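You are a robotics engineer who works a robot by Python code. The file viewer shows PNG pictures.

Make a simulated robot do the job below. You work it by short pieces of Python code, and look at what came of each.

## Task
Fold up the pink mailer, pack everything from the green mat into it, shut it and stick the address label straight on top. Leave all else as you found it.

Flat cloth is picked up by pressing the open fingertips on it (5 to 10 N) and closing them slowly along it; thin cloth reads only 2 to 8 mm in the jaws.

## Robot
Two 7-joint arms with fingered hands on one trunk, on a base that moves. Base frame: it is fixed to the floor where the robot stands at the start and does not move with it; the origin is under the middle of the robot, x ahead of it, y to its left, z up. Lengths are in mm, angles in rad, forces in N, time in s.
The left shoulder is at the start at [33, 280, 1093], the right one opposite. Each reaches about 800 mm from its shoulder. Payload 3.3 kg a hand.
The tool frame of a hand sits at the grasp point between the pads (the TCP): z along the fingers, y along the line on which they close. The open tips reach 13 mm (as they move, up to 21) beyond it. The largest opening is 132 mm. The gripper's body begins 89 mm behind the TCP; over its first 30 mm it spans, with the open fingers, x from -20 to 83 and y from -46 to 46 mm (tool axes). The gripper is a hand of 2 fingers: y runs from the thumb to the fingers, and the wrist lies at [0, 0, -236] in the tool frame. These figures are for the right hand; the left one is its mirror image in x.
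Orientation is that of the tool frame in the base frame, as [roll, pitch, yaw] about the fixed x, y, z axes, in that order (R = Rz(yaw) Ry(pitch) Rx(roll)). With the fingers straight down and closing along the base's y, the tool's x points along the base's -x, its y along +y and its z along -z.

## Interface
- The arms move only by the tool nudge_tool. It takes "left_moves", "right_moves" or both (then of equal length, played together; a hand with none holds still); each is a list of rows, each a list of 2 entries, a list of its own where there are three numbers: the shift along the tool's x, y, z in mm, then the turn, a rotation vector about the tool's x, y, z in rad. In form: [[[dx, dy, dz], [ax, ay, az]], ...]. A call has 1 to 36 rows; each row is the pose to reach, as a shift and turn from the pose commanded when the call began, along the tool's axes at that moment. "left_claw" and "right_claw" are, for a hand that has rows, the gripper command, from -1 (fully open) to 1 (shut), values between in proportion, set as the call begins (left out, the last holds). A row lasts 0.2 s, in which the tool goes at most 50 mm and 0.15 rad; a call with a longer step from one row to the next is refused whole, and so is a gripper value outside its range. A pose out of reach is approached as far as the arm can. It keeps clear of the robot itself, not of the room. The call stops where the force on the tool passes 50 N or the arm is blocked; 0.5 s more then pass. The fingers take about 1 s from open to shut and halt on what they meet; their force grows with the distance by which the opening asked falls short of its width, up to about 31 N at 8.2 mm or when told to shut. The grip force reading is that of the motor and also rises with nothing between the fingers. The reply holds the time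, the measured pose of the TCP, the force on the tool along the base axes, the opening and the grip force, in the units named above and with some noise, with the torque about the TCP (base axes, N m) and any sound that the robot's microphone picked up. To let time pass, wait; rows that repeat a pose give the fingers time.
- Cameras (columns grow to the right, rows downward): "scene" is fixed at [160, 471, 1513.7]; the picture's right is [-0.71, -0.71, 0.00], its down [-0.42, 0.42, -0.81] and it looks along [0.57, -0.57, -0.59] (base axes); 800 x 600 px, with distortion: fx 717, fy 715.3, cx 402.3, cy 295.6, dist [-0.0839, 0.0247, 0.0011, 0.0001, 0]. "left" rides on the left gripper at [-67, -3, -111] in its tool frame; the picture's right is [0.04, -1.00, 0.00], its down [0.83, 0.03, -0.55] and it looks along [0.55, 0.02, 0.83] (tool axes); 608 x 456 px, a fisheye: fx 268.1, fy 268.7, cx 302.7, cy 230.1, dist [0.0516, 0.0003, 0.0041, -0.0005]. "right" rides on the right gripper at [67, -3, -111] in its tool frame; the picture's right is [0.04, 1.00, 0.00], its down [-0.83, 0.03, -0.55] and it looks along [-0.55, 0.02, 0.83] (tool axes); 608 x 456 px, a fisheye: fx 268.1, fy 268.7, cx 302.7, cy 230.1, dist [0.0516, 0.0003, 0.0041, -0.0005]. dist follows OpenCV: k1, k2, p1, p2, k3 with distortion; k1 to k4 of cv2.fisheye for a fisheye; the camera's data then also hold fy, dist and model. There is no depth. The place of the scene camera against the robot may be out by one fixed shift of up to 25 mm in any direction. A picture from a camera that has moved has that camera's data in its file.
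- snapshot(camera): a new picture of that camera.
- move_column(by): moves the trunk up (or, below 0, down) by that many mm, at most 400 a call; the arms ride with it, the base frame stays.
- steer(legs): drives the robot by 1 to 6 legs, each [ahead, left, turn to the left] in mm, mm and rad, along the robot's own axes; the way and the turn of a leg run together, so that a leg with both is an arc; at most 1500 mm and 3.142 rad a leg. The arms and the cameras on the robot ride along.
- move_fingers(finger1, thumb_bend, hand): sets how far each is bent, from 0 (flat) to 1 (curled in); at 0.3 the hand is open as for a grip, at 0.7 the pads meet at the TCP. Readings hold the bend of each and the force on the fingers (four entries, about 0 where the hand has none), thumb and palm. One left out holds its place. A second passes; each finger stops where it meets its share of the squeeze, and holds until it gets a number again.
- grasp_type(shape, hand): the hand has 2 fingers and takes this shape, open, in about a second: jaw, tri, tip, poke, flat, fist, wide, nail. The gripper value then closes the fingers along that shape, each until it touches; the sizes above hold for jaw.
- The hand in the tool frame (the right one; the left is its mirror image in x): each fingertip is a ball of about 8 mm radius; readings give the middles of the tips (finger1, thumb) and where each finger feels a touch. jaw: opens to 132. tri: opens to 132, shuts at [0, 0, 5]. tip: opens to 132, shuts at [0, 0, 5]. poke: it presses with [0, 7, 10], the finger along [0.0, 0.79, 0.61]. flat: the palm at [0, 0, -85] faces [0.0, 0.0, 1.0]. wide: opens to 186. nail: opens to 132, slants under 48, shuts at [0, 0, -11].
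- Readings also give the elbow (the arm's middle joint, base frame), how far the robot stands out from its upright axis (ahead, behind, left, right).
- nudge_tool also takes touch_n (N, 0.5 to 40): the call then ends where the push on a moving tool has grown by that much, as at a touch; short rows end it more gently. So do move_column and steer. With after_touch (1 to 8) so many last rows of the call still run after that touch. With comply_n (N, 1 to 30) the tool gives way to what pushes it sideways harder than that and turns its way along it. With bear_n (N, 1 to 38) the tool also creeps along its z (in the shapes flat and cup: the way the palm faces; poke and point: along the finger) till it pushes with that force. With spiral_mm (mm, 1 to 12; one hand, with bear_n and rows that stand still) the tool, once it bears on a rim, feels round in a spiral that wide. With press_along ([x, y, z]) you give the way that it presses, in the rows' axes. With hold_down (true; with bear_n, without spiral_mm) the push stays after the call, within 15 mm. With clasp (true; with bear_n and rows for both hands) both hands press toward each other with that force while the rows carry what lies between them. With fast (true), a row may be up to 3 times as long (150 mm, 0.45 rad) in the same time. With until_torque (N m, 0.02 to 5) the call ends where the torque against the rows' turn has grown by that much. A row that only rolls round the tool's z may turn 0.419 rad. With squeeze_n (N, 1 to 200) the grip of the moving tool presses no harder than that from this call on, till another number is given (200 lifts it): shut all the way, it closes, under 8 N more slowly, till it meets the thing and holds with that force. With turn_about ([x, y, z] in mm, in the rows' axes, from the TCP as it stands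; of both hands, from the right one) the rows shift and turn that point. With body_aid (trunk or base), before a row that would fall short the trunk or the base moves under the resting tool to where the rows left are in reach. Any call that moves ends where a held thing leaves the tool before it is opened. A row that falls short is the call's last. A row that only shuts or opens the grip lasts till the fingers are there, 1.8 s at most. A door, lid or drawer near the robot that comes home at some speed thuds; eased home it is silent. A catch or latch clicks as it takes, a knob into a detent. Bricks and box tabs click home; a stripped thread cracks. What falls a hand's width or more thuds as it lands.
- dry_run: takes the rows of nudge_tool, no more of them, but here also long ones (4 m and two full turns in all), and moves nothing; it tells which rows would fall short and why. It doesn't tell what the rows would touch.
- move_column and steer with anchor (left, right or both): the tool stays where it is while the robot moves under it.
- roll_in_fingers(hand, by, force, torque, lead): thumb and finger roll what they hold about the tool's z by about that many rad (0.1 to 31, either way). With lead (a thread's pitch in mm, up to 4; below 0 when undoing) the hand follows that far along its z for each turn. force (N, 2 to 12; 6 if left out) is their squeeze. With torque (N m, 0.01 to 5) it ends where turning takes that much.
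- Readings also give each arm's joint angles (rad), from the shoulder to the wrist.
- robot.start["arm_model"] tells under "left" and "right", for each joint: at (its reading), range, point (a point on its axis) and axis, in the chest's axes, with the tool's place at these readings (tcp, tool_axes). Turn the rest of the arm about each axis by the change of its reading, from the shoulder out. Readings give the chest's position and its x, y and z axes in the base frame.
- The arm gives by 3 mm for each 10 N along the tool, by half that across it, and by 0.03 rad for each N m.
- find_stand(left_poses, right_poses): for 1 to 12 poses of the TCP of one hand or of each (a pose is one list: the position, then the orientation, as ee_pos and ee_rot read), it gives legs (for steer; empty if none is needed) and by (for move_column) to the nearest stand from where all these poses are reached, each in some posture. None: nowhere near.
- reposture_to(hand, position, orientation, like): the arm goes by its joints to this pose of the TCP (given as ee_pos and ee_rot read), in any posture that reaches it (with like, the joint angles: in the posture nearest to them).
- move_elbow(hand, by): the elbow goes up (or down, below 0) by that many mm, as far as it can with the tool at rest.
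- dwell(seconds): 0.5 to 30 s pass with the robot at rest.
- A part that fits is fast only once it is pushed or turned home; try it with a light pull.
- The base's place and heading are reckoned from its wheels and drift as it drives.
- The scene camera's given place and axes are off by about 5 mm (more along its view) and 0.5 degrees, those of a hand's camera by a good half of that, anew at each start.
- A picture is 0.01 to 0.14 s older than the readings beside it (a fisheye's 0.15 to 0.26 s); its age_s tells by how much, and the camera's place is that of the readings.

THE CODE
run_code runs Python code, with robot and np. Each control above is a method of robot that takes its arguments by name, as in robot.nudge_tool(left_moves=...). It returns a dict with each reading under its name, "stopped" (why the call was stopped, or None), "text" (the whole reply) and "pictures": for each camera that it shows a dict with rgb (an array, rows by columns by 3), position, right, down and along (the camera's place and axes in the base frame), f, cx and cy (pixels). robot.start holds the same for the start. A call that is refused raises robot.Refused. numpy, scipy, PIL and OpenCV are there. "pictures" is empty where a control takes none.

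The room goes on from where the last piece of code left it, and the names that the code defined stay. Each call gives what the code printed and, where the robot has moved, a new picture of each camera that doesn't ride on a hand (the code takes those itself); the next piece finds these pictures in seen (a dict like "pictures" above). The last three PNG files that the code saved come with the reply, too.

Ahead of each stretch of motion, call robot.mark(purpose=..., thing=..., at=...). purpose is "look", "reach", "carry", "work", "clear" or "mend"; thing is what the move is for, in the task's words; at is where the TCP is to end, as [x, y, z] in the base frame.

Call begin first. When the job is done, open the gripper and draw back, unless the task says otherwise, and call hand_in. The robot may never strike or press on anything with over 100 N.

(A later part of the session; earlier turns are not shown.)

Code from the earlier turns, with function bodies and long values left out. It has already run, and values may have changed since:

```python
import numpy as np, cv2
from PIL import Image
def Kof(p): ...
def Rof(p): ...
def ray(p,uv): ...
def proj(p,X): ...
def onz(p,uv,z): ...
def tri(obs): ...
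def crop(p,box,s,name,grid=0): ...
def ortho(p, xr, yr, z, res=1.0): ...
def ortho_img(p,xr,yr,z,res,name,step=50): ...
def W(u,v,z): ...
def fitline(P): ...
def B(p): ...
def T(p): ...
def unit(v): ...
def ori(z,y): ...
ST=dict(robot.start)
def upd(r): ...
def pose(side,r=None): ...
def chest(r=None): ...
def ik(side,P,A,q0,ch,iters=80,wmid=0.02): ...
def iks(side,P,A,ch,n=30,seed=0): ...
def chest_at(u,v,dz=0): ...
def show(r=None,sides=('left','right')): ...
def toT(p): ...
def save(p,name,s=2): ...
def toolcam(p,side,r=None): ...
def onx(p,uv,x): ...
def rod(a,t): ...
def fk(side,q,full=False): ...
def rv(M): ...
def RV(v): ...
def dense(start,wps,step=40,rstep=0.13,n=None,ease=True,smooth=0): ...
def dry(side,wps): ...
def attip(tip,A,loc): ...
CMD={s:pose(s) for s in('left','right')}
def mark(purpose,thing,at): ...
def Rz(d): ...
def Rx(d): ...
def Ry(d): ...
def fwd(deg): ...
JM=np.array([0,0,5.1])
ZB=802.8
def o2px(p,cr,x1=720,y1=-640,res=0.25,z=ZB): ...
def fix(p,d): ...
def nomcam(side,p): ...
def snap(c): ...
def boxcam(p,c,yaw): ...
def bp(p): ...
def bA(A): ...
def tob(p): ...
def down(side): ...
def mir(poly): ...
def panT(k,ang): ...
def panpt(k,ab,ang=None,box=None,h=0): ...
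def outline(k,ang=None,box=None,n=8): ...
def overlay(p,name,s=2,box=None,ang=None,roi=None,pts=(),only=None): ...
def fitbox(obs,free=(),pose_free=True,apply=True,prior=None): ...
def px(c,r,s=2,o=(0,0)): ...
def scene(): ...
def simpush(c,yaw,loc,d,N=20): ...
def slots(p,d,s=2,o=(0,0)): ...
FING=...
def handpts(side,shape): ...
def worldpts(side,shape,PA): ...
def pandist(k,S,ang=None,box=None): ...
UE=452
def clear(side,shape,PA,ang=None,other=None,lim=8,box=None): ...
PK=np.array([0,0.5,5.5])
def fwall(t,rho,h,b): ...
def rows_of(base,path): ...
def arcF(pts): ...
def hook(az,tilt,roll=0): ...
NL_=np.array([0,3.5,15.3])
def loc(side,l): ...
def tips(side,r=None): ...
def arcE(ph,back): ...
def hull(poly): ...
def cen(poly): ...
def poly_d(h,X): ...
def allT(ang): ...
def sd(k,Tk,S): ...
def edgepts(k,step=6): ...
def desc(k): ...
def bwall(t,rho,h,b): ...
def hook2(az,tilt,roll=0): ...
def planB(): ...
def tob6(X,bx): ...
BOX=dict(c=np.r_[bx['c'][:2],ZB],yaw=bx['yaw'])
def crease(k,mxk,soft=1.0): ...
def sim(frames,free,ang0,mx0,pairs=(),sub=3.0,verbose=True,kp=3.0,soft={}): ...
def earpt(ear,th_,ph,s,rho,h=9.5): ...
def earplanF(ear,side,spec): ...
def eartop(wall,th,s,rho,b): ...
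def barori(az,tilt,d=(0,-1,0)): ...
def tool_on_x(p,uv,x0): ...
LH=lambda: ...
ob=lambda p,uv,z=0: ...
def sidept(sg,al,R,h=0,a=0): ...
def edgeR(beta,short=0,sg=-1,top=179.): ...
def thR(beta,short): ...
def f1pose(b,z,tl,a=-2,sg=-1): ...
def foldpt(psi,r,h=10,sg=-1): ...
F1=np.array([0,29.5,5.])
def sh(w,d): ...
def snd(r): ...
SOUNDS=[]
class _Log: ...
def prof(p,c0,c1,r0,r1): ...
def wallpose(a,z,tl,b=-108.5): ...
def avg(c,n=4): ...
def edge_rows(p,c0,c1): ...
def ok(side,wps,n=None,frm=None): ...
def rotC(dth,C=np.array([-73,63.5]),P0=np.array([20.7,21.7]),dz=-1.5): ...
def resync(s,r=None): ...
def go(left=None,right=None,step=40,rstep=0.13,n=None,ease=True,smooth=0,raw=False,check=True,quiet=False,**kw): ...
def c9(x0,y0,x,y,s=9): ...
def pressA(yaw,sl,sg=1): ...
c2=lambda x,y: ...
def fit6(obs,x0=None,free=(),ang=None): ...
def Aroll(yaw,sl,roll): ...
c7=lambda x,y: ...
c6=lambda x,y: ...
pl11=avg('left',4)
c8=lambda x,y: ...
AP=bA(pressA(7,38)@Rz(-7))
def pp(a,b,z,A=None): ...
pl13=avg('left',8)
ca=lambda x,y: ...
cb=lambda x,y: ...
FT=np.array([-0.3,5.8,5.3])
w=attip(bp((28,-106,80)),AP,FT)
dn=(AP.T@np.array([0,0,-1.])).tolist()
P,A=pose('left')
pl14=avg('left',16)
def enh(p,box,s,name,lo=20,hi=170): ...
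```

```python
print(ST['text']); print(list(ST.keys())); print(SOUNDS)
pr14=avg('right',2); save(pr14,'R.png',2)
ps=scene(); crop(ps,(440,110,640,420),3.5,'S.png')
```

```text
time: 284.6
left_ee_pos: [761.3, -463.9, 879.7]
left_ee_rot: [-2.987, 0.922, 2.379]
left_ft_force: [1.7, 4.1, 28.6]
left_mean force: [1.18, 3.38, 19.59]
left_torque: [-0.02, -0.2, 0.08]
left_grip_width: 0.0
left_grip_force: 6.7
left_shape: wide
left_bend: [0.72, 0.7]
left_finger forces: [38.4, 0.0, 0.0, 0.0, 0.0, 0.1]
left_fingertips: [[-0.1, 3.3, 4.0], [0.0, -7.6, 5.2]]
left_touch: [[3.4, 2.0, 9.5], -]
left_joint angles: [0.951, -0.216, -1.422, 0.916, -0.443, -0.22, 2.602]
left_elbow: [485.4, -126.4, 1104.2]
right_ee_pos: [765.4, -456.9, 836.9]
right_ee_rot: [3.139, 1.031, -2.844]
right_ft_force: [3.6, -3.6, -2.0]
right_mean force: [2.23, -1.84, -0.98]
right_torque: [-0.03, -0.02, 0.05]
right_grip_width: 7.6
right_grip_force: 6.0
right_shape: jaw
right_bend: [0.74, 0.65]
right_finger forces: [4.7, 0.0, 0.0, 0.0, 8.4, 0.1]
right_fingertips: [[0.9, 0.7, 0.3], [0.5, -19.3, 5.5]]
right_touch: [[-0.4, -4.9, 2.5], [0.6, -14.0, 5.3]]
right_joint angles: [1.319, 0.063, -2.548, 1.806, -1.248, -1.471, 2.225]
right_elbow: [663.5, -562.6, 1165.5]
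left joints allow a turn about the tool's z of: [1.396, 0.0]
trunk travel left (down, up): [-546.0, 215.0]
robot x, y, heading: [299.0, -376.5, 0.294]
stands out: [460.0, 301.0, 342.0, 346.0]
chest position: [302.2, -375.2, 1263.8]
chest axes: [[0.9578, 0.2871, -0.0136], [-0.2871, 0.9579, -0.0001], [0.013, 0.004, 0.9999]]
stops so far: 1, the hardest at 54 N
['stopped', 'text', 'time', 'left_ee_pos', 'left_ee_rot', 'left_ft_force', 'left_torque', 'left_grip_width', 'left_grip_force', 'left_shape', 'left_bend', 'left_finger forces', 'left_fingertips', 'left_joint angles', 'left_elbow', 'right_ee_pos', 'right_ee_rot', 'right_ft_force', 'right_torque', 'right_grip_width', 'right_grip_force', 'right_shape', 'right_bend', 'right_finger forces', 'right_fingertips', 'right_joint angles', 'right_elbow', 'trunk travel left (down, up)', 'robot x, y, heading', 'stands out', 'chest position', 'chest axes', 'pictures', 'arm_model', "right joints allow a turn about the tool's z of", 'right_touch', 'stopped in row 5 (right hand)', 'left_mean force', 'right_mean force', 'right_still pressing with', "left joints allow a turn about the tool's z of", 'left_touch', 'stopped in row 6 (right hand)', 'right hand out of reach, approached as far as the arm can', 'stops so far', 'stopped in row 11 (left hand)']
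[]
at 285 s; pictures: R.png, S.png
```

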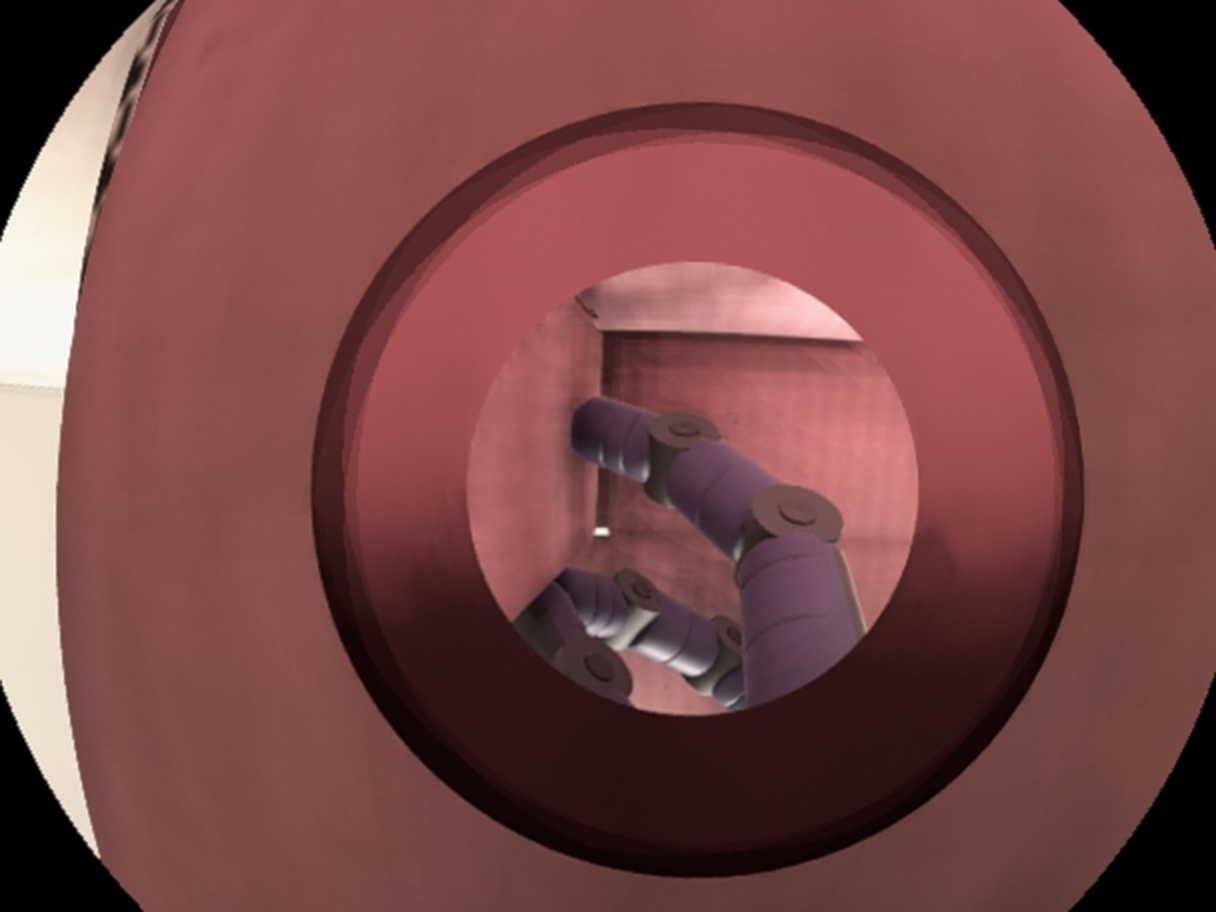

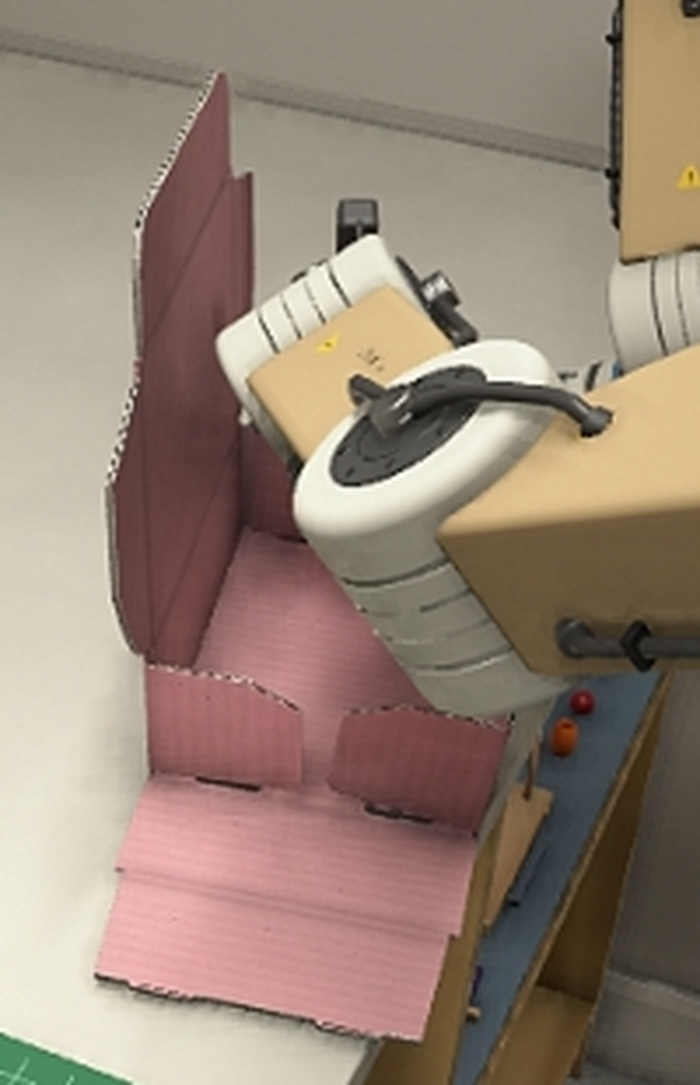

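```python
pr14=avg('right',16)
enh(pr14,(270,130,340,185),16,'R.png',20,220)
print(tob(pr14['position']))
for q in [(54,-103.3,0),(54,-107.7,0),(24,-103.3,0),(73,-105,0),(52,-105,2.5),(68,-105,2.5)]: print(q,proj(pr14,bp(q)))
```

```text
[-94.7 -78.   32.4]
(54, -103.3, 0) [[301.4 159.1]]
(54, -107.7, 0) [[293.7 159.2]]
(24, -103.3, 0) [[290.9 145.3]]
(73, -105, 0) [[303.5 165.5]]
(52, -105, 2.5) [[297.6 162.7]]
(68, -105, 2.5) [[302.1 167.9]]
at 285 s; pictures: R.png
```

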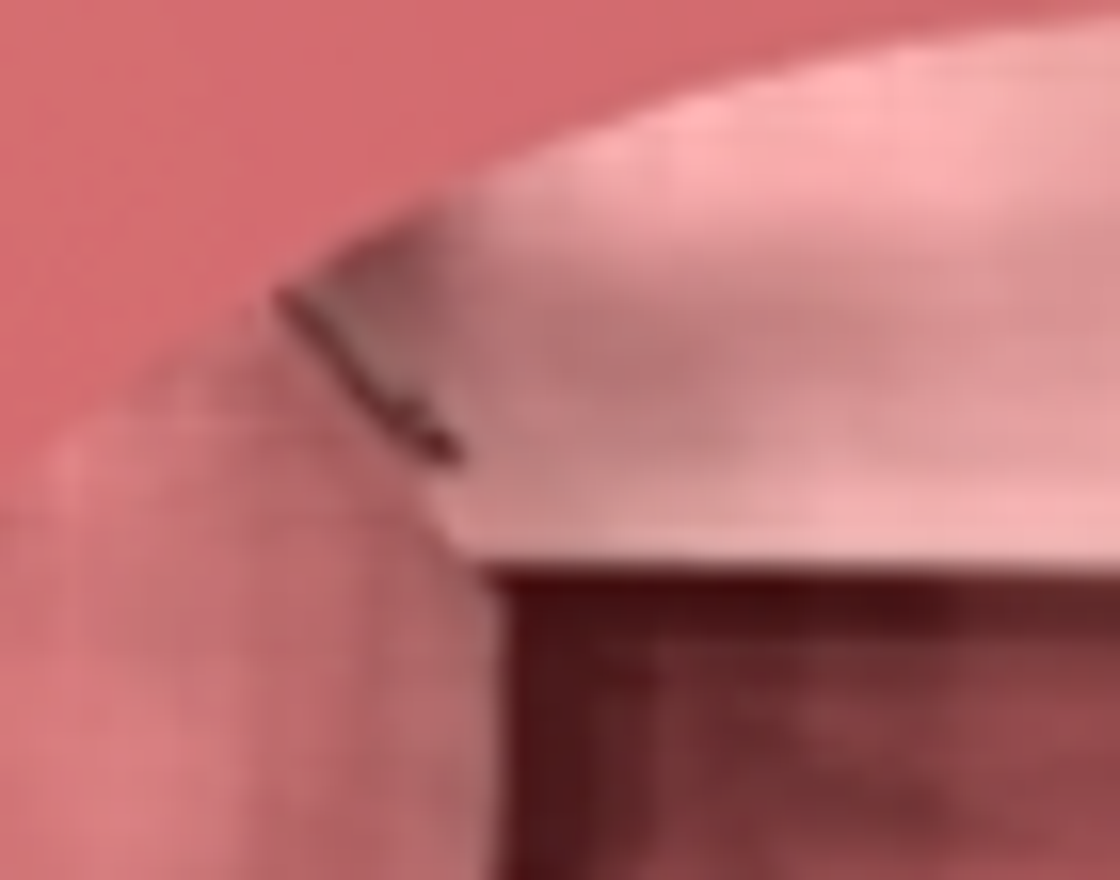

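```python
mark('work','pink mailer right inner wall',CMD['right'][0])
r=go(right=[CMD['right']],n=3,right_claw=1,squeeze_n=20,quiet=True); show()
pr15=avg('right',12); enh(pr15,(270,130,340,185),16,'R.png',20,220)
```

```text
NOTE ['stops so far: 1, the hardest at 54 N']
t 285.3 stopped: None {}
left P [ 590.1 -668.5  879.7] z [0.25, -0.76, -0.6] y [0.92, 0.37, -0.09] F [ 3.5  1.8 28.2] w 0.0 gf 7.1 ff [38.3, 0.0, 0.0, 0.1, 0.0, 0.0]
    q [0.951, -0.218, -1.422, 0.916, -0.443, -0.22, 2.602] elbow [ 426.3 -264.3 1104.2] tips [[-0.1, 3.3, 4.0], [0.0, -7.6, 5.2]]
right P [ 596.5 -662.5  836.8] z [0.86, 0.0, -0.51] y [0.0, 1.0, 0.0] F [ 3.5 -1.9 -3.3] w 7.9 gf 20.2 ff [16.4, 0.1, 0.0, 0.0, 19.1, 0.1]
    q [1.319, 0.063, -2.546, 1.806, -1.248, -1.47, 2.225] elbow [ 466.  -731.5 1166.9] tips [[0.4, -1.3, -0.1], [0.5, -19.3, 5.5]]
at 285 s; pictures: scene, R.png
```

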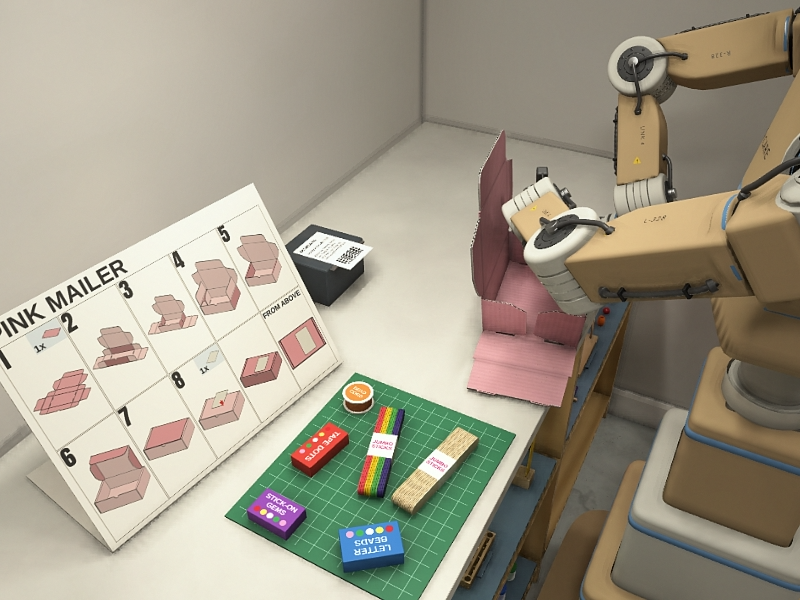

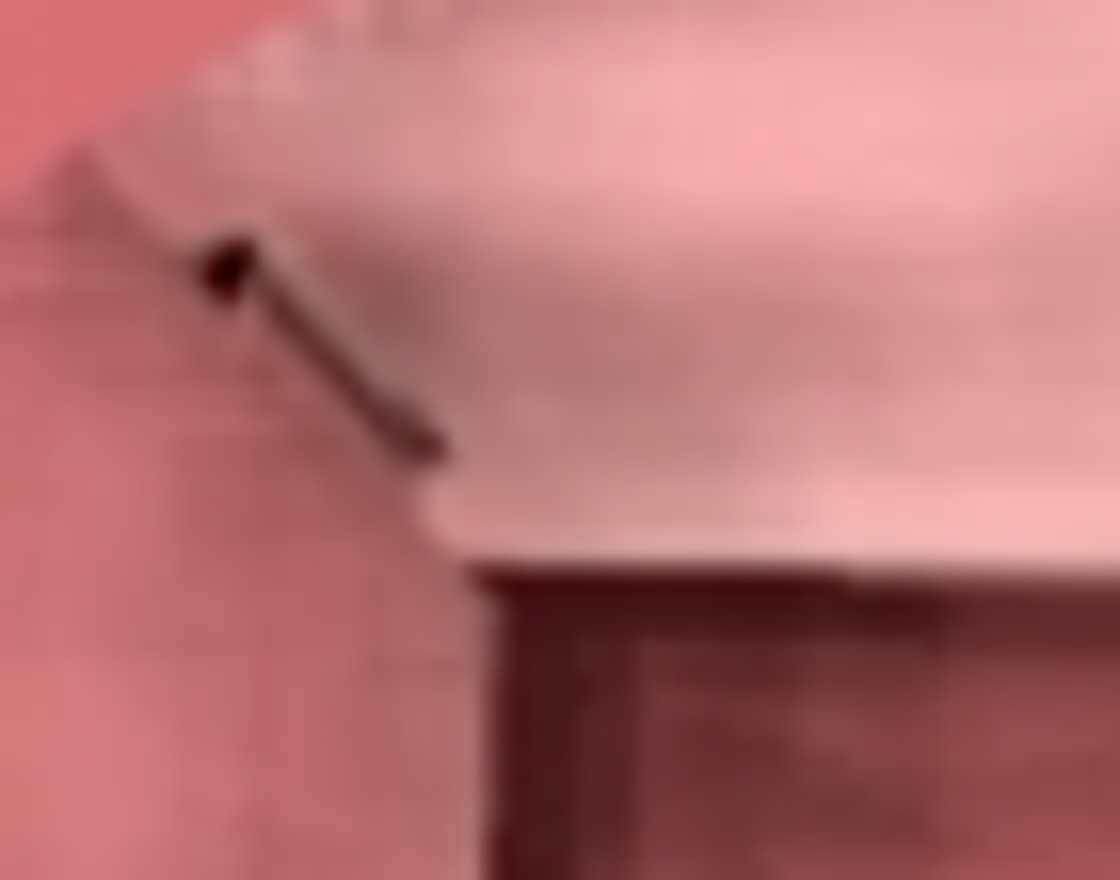

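```python
r=go(right=[CMD['right']],n=1,right_claw=1,squeeze_n=6,quiet=True)
w=CMD['left']; dn=(w[1].T@np.array([0,0,-1.])).tolist()
mark('work','pink mailer right side wall top',w[0])
r=go(left=[w,w],n=7,bear_n=38,press_along=dn,quiet=True); show()
P,A=pose('left'); print([tob(P+A@np.array(t)) for t in ST['left_fingertips']],ST['left_touch'])
pr16=avg('right',12); enh(pr16,(270,130,340,185),16,'R.png',20,220)
```

```text
NOTE ['stops so far: 1, the hardest at 54 N']
NOTE ['stops so far: 1, the hardest at 54 N']
t 287.7 stopped: None {}
left P [ 592.2 -669.2  879.3] z [0.25, -0.77, -0.59] y [0.92, 0.37, -0.1] F [ 3.9  2.6 38.2] w 0.0 gf 7.1 ff [47.8, 0.1, 0.1, 0.1, 0.0, 0.0]
    q [0.99, -0.222, -1.517, 0.902, -0.393, -0.169, 2.684] elbow [ 424.  -261.9 1109.2] tips [[-0.5, 2.4, 3.4], [0.0, -7.6, 5.2]]
right P [ 595.8 -663.   837.1] z [0.86, -0.0, -0.51] y [0.0, 1.0, 0.0] F [ 2.5 -3.5 -2. ] w 7.8 gf 6.0 ff [3.6, 0.1, 0.0, 0.1, 8.3, 0.1]
    q [1.321, 0.061, -2.552, 1.806, -1.244, -1.468, 2.229] elbow [ 467.1 -731.8 1167.6] tips [[0.6, 0.1, 0.8], [-0.1, -21.7, 7.3]]
[array([  30.1, -108.1,   74.7]), array([  20.5, -111.2,   74.2])] [[3.7, -0.1, 9.1], None]
at 288 s; pictures: scene, R.png
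```

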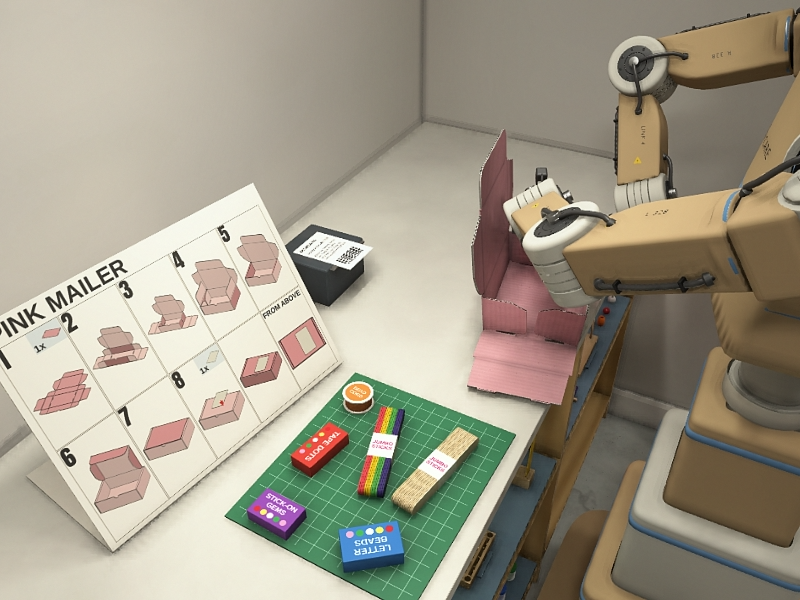

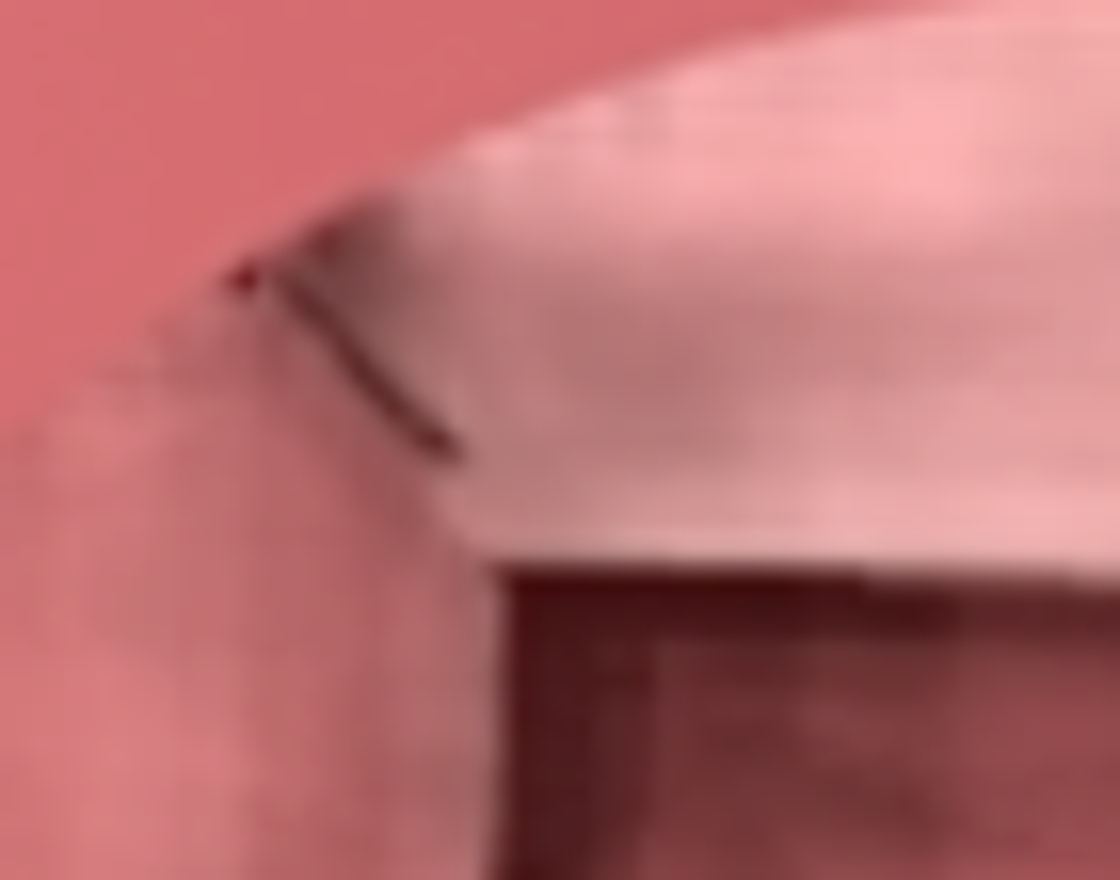

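```python
print(ST['right_bend'])
mark('work','pink mailer right inner wall',CMD['right'][0])
r=upd(robot.move_fingers(finger1=0.70,hand='right')); print(snd(r)); show()
pr17=avg('right',12); enh(pr17,(270,130,340,185),16,'R.png',20,220); save(pr17,'R2.png',2)
```

```text
[0.74, 0.65]
['heard: click, click', 'stops so far: 1, the hardest at 54 N']
t 288.9 stopped: None {'heard': 'click, click'}
left P [ 592.1 -669.4  879.3] z [0.25, -0.77, -0.59] y [0.92, 0.37, -0.1] F [ 3.7  2.2 37.4] w 0.0 gf 7.0 ff [46.9, 0.0, 0.1, 0.1, 0.0, 0.0]
    q [0.99, -0.223, -1.517, 0.897, -0.393, -0.166, 2.684] elbow [ 424.  -261.9 1109.2] tips [[-0.5, 2.4, 3.4], [0.0, -7.6, 5.2]]
right P [ 595.1 -661.5  836.9] z [0.86, 0.0, -0.51] y [-0.0, 1.0, 0.0] F [ 0.5 -2.2  0. ] w 15.0 gf 0.8 ff [0.0, 0.0, 0.0, 0.0, 1.6, 0.0]
    q [1.321, 0.061, -2.546, 1.81, -1.248, -1.471, 2.225] elbow [ 467.1 -731.8 1167.6] tips [[-0.1, 5.9, 4.6], [0.1, -24.0, 6.7]]
at 289 s; pictures: scene, R.png, R2.png
```

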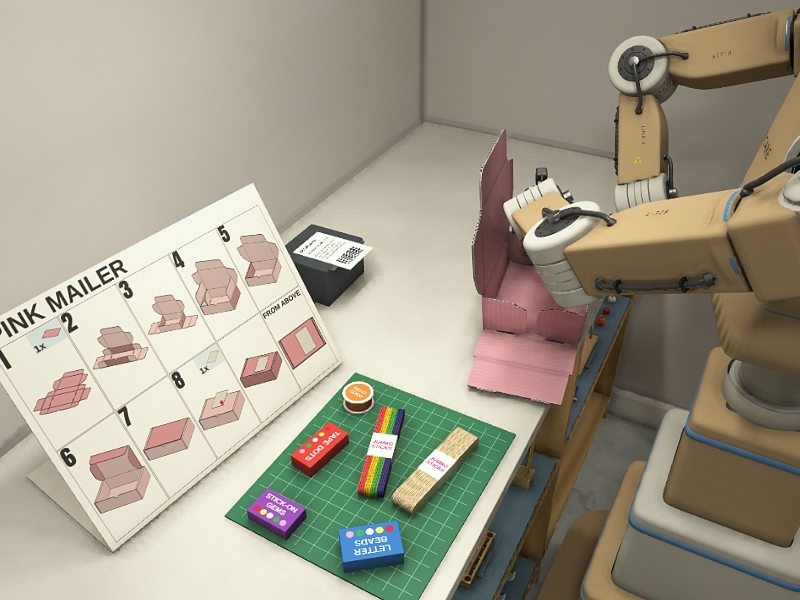

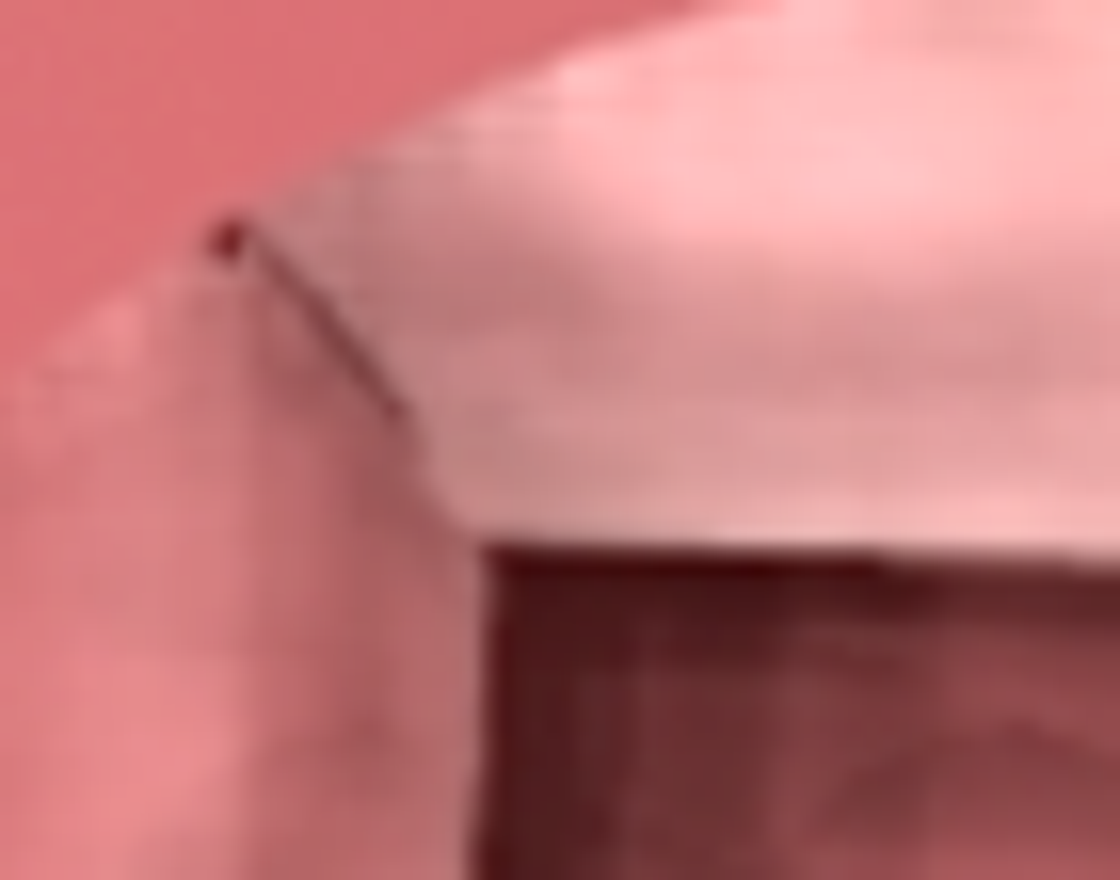

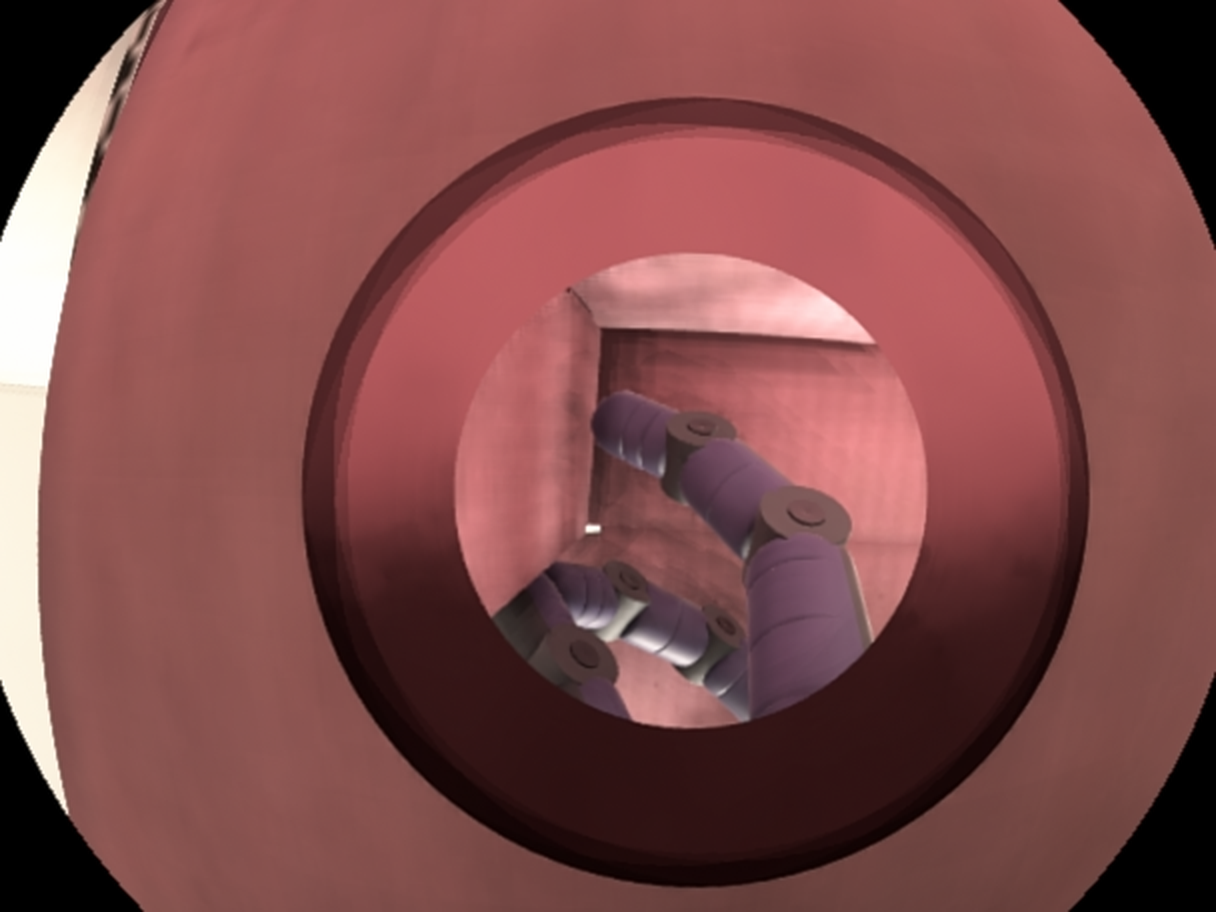

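```python
wps=[attip(bp((27,-104,84)),AP,FT),attip(bp((20,-80,100)),AP,FT),pp(4,10,112,bA(pressA(7,33)@Rz(-3))),pp(-5,70,122,bA(pressA(7,36)))]
mark('clear','pink mailer right side wall top',wps[-1][0])
r=go(left=wps,n=9,smooth=1); show(sides=['right'])
pl18=avg('left',4); save(pl18,'L.png',2)
```

```text
NOTE ['stops so far: 1, the hardest at 54 N']
t 291.2 stopped: None {'heard': 'click, click'}
left P [ 523.5 -491.4  921.8] z [0.24, -0.76, -0.61] y [0.95, 0.3, 0.0] F [ 0.3 -0.4  0.6] w 0.0 gf 7.0 ff [0.1, 0.0, 0.0, 0.0, 0.0, 0.0]
    q [0.841, 0.473, -1.297, 1.922, -0.634, -0.473, 2.667] elbow [ 404.   -61.8 1086.7] tips [[0.5, 4.2, 4.9], [0.1, -7.2, 4.6]]
t 291.2 stopped: None {'heard': 'click, click'}
right P [ 597.1 -661.   836.2] z [0.86, 0.0, -0.51] y [-0.0, 1.0, 0.0] F [ 0.8 -0.5  0.6] w 16.0 gf 0.0 ff [0.1, 0.1, 0.0, 0.0, 0.1, 0.0]
    q [1.316, 0.066, -2.541, 1.806, -1.251, -1.477, 2.224] elbow [ 465.7 -731.2 1167.2] tips [[0.2, 8.5, 5.1], [-0.5, -23.5, 8.0]]
at 291 s; pictures: scene, L.png
```

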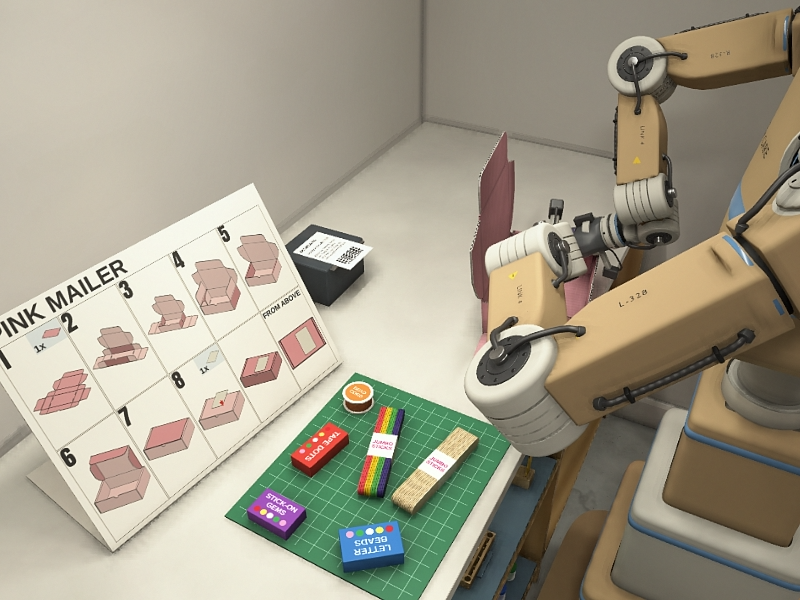

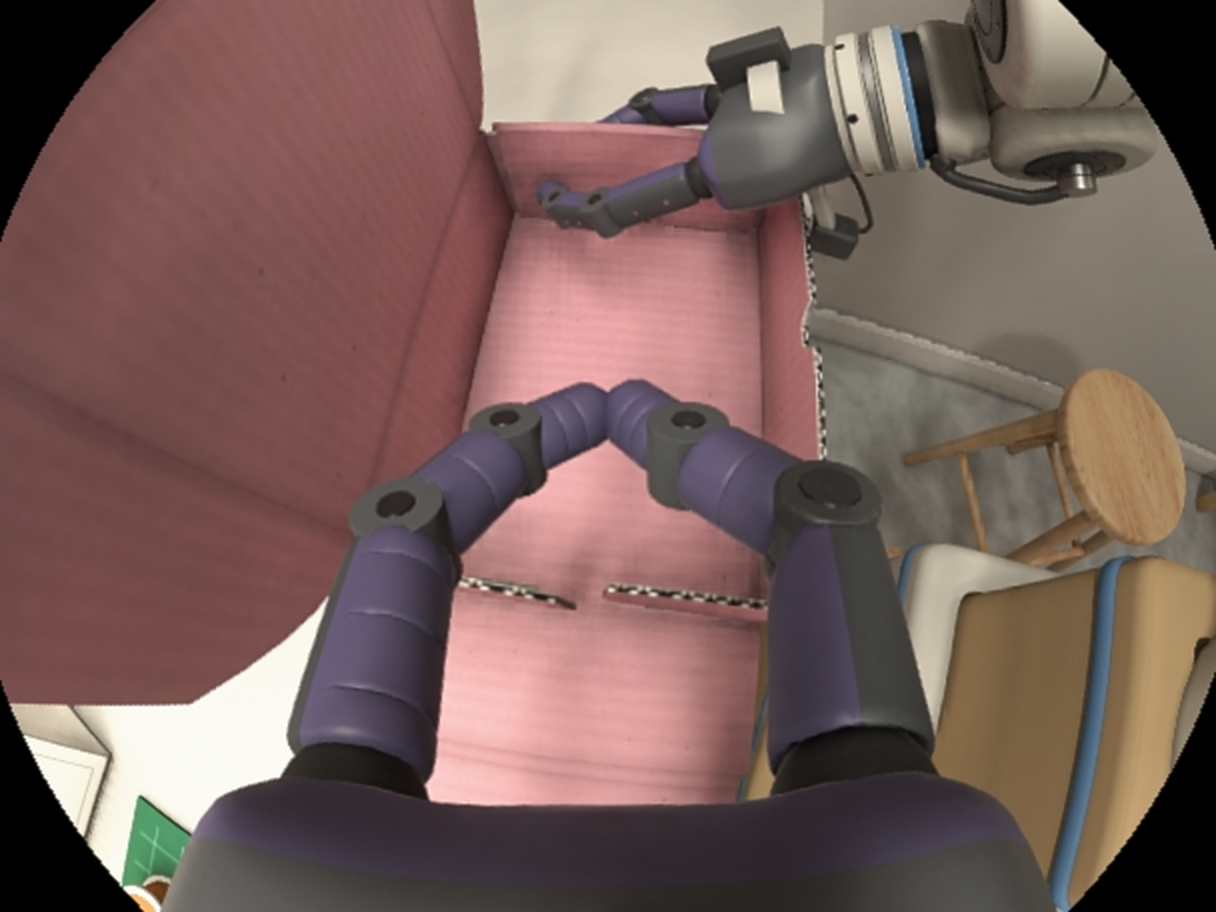

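```python
ST.pop('heard',None)
_upd=upd
def upd(r):
    ST.pop('heard',None); return _upd(r)
overlay(pl18,'L.png',2,only=['front','back','beL','feL','base','lid','dustL','inR','outL','inL','topR'])
crop(pl11,(395,195,445,325),7,'L2.png')
print(FING['poke'],FING['o42'],FING['open'],NL_,PK,F1,JM,UE)
```

```text
{'th': [(-30, -92), (-29, -39), (-16, -10), (0.5, 5.5)], 'f1': [(30, -92), (56, -47), (33, -26), (10.9, -33)]} {'th': [(-30, -92), (-50, -47.5), (-38.5, -16.5), (-29.5, 5)], 'f1': [(30, -92), (50, -47.5), (38.5, -16.5), (29.5, 5)]} {'th': [(-30, -92), (-57, -50), (-67.5, -20), (-74.3, 5)], 'f1': [(30, -92), (57, -50), (67.5, -20), (74.1, 5.2)]} [ 0.   3.5 15.3] [0.  0.5 5.5] [ 0.  29.5  5. ] [0.  0.  5.1] 452
at 291 s; pictures: L.png, L2.png
```

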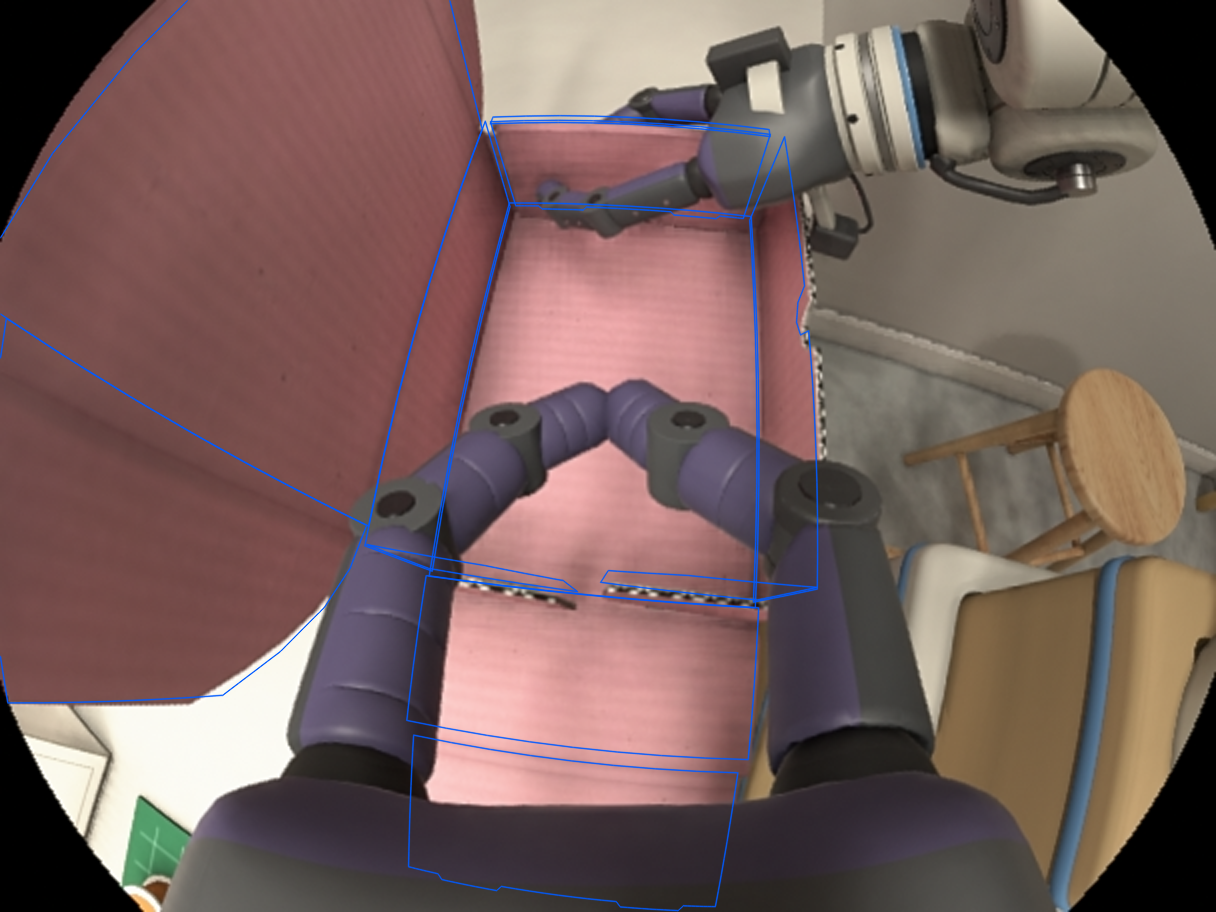

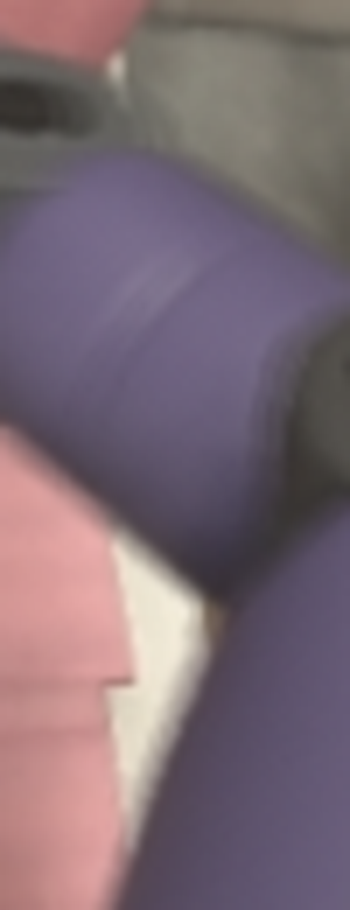

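```python
def fing(w):
    ks=[(0,'shut'),(18,'o20'),(43,'o42'),(132,'open'),(188,'wide')]
    for (w0,k0),(w1,k1) in zip(ks[:-1],ks[1:]):
        if w<=w1:
            f=(w-w0)/(w1-w0); return {n:(np.array(FING[k0][n],float)*(1-f)+np.array(FING[k1][n],float)*f).tolist() for n in('th','f1')}
def f1tip(w): t=fing(w)['f1'][-1]; return np.array([0,t[0],t[1]])
def rpA(sl,yaw=0):   # right hand pointing to +b, camera underneath
    z=np.array([np.sin(np.radians(yaw))*np.cos(np.radians(sl)),np.cos(np.radians(yaw))*np.cos(np.radians(sl)),-np.sin(np.radians(sl))])
    return ori(z,(-np.cos(np.radians(yaw)),np.sin(np.radians(yaw)),0))
resync('right')
Pr,Ar=CMD['right']; print(tob(Pr))
AH=bA(rpA(76,12))
def slerp(A,Bm,f): return A@RV(f*rv(A.T@Bm))
Rw=[(bp((24,-99,60)),Ar),(bp((12,-98,125)),slerp(Ar,AH,0.12)),(bp((2,-50,125)),slerp(Ar,AH,0.7)),(bp((0,0,85)),AH),(bp((0,5,22)),AH)]
print(ok('right',Rw,n=22))
ch=chest()
for m,q,pts in iks('right',*Rw[-1],ch,n=20)[:4]: print(round(m,2),np.round(q,2).tolist(),np.round(pts[3]))
def lpose(a,b,z,tl,w=132,lean=0,yaw=0):
    A=Rz(yaw)@RV(np.array([0,-1,0.])*np.radians(lean))@hook2(-90,tl,0)
    return attip(bp((a,b,z)),bA(A),f1tip(w))
L0=lpose(-66,268,45,30); L1=lpose(-64,262,-22,30); L2=lpose(-64,238,-22,30)
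Pl,Al=CMD['left']
Lw=[(bp((-20,170,150)),slerp(Al,L0[1],0.25)),(bp((-55,270,110)),slerp(Al,L0[1],0.8)),L0,L1,L2]
print(ok('left',Lw,n=26))
for m,q,pts in iks('left',*L2,ch,n=20)[:4]: print(round(m,2),np.round(q,2).tolist(),np.round(pts[3]))
```

```text
[ 33.7 -98.4  33.4]
short: row 6, 7, 8, 9, 10, 11, 12, 13, 14, 15, 16, 17, 18, 19, 20, 21, 22 (row 6: joint 3, 5 at its end (1 i
0.31 [1.21, 0.39, -1.58, 1.51, -1.16, -0.22, -0.53] [ 452. -812. 1163.]
0.07 [1.0, 0.36, -1.21, 1.44, -1.4, -0.41, -0.66] [ 432. -805. 1119.]
0.06 [0.99, 0.35, -1.19, 1.43, -1.41, -0.43, -0.67] [ 431. -804. 1117.]
0.06 [0.98, 0.35, -1.19, 1.43, -1.41, -0.43, -0.67] [ 430. -804. 1116.]
OK
0.38 [0.07, 0.62, -0.55, 1.81, -1.09, -0.56, 0.41] [ 238.   -8. 1022.]
0.13 [1.24, 0.68, -2.44, 1.88, -0.04, -0.3, 1.01] [ 416.    0. 1165.]
0.08 [-0.06, -0.32, 0.11, 1.76, 1.39, -1.79, -2.9] [ 203. -255.  987.]
0.06 [1.28, 0.64, -2.5, 1.88, 0.01, -0.3, 1.04] [ 423.   -7. 1170.]
at 291 s; pictures: scene
```

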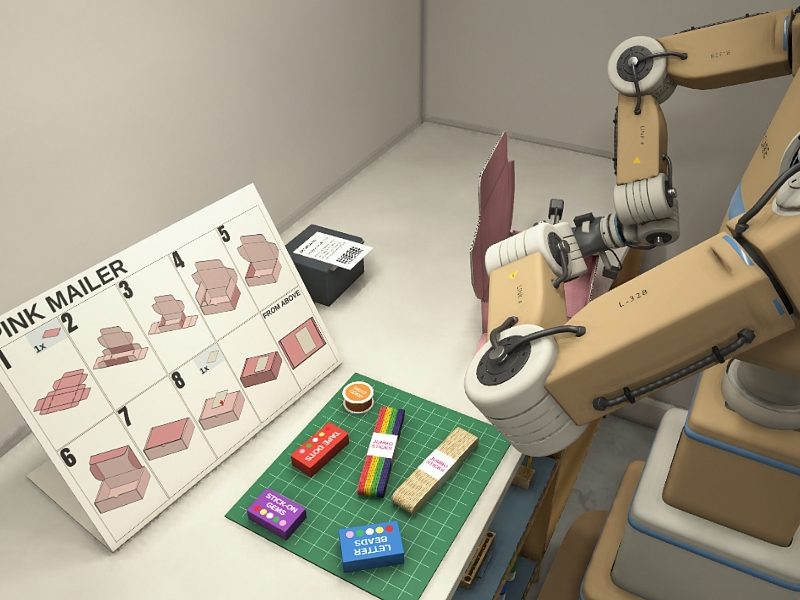

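```python
def fkT(side,q,ch):
    p,a=fk(side,np.array(q,float))[:2]; return ch[0]+ch[1]@p, ch[1]@a
q0=np.array(ST['right_joint angles'])
P0,A0=fkT('right',q0,ch); print(tob(P0),tob(pose('right')[0]))
q1,e,_=ik('right',bp((18,-99,100)),Ar,q0,ch); print(np.round(q1,2),e)
q2,e,_=ik('right',bp((0,0,105)),AH,np.array([1.21,0.39,-1.58,1.51,-1.16,-0.22,-0.53]),ch); print(np.round(q2,2),e)
jp=[fkT('right',q1+(q2-q1)*f,ch) for f in np.linspace(0,1,9)]
for PA in jp: print(tob(PA[0]),np.round(Rz(BOX['yaw']).T@PA[1][:,2],2),np.round(Rz(BOX['yaw']).T@PA[1][:,1],2),clear('right',fing(20),PA,lim=12))
Rw=[(bp((24,-99,60)),Ar)]+jp+[(bp((0,5,22)),AH)]
print(ok('right',Rw,n=24))
```

```text
[ 31.3 -97.1  36.5] [ 33.7 -98.4  33.4]
[ 1.1  0.5 -1.9  2.1 -1.4 -1.6  1.7] 0.049736829534398466
[ 1.4  0.4 -1.5  1.7 -1.4 -0.1 -0.3] 0.0018438002925712257
[ 18. -99. 100.] [ 0.8 -0.1 -0.5] [0.2 1.  0. ] {}
[  23.5 -104.    83.8] [ 0.8 -0.2 -0.6] [ 0.1  1.  -0.2] {}
[  25.7 -104.4   71.1] [ 0.7 -0.2 -0.7] [-0.1  0.9 -0.3] {'th-beR': 11.2, 'th-outR': 5.3, 'th-topR': 5.6, 'th-inR': 10.6, 'f1-topR': 10.2, 'f1-inR': 8.9}
[ 25.  -99.6  62.4] [ 0.6 -0.2 -0.8] [-0.2  0.9 -0.4] {'th-beR': 1.4, 'th-outR': -3.3, 'th-topR': -2.2, 'th-inR': 3.0}
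[ 22.1 -89.2  58.5] [ 0.5 -0.1 -0.9] [-0.4  0.8 -0.4] {'th-beR': -3.5, 'th-outR': -3.6, 'th-topR': -7.6, 'th-inR': -7.6}
[ 17.7 -73.3  60. ] [ 0.4 -0.1 -0.9] [-0.6  0.7 -0.3] {'th-topR': 7.3, 'th-inR': 6.8}
[ 12.2 -52.4  67.8] [ 0.2  0.  -1. ] [-0.8  0.6 -0.2] {}
[  6.2 -27.6  82.6] [ 0.1  0.1 -1. ] [-0.9  0.4 -0.1] {}
[ -0.  -0. 105.] [ 0.1  0.2 -1. ] [-1.   0.2 -0. ] {}
short: row 19, 20, 21, 22, 23, 24 (row 19: joint 6 at its end (1 is at the shoulder); short by 6.0 mm and 0.
at 291 s; pictures: scene
```

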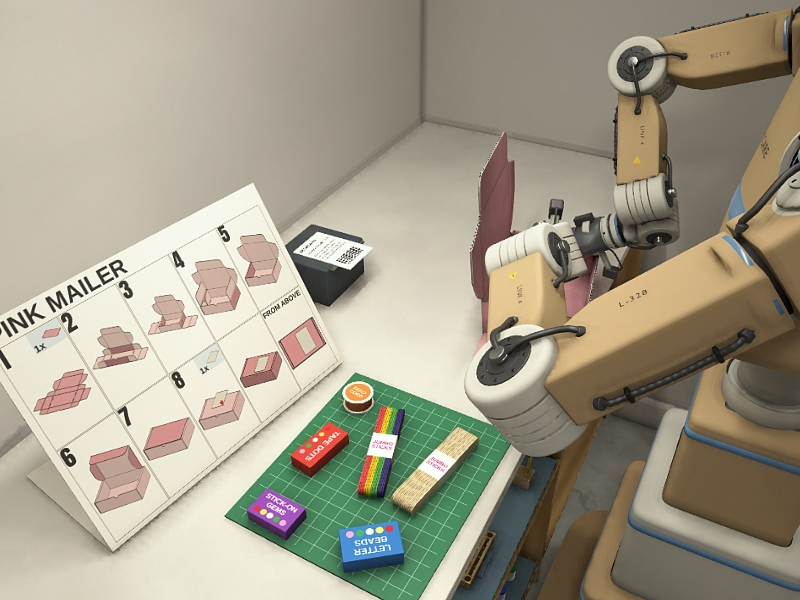

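```python
def okfull(side,wps,n=None,frm=None):
    st=frm or CMD[side]; p=dense(st,wps,40,0.13,n,True,0)
    return robot.dry_run(**{side+'_moves':rows_of(st,p)})['text'].split('\n')[0][:260]
zs=[100,110,115,115,113,110,108,106,105]
jp2=[(np.r_[P[:2],ZB+z],A) for (P,A),z in zip(jp,zs)]
for k in range(2,10): print(k,okfull('right',[(bp((24,-99,60)),Ar)]+jp2[:k],n=6+2*k))
for yw,tl in [(-20,45),(-25,30),(-15,30),(-15,10),(0,10)]:
    Am=bA(Rz(yw)@fwd(tl))
    print(yw,tl,okfull('right',[(bp((24,-99,60)),Ar),(bp((15,-99,100)),Ar),(bp((5,-80,120)),Am),(bp((0,0,100)),AH),(bp((0,5,22)),AH)],n=30))
```

```text
2 every row is in reach
3 every row is in reach
4 every row is in reach
5 every row is in reach
6 every row is in reach
7 right hand would fall short: row 19 (row 19: the arm would meet the robot's body; short by 7.0 mm and 0.087 rad; another posture of the arm reaches the last pose; with body_aid the robot looks for a place from which the rows are in reach)
8 right hand would fall short: row 17, 20, 21, 22 (row 17: the arm would meet the robot's body; short by 4.0 mm and 0.035 rad; another posture of the arm reaches the last pose; with body_aid the robot looks for a place from which the rows are in reach)
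9 right hand would fall short: row 16, 19, 20, 21, 22, 23, 24 (row 16: the arm would meet the robot's body; short by 3.0 mm and 0.035 rad; another posture of the arm reaches the last pose; with body_aid the robot looks for a place from which the rows are in reac
-20 45 right hand would fall short: row 24, 25, 26, 27, 28, 29, 30 (row 24: joint 6 at its end (1 is at the shoulder); short by 5.0 mm and 0.122 rad; another posture of the arm reaches the last pose; with body_aid the robot looks for a place from which the rows are i
-25 30 right hand would fall short: row 23, 24, 25, 26, 27, 28, 29, 30 (row 23: joint 6 at its end (1 is at the shoulder); short by 6.0 mm and 0.122 rad; another posture of the arm reaches the last pose; with body_aid the robot looks for a place from which the rows a
-15 30 right hand would fall short: row 22, 23, 24, 25, 26, 27, 28, 29, 30 (row 22: the arm would meet the robot's body; short by 4.0 mm and 0.087 rad; another posture of the arm reaches the last pose; with body_aid the robot looks for a place from which the rows are
-15 10 right hand would fall short: row 11, 12, 13, 14, 15, 16, 17, 18, 19, 20, 21, 22, 23, 24, 25, 26, 27, 28, 29, 30 (row 11: joint 6 at its end (1 is at the shoulder); short by 4.0 mm and 0.122 rad; another posture of the arm reaches the last pose; with body_aid t
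0 10 right hand would fall short: row 12, 13, 14, 15, 16, 17, 18, 19, 20, 21, 22, 23, 24, 25, 26, 27, 28, 29, 30 (row 12: joint 6 at its end (1 is at the shoulder); short by 5.0 mm and 0.105 rad; another posture of the arm reaches the last pose; with body_aid the r
at 291 s; pictures: scene
```

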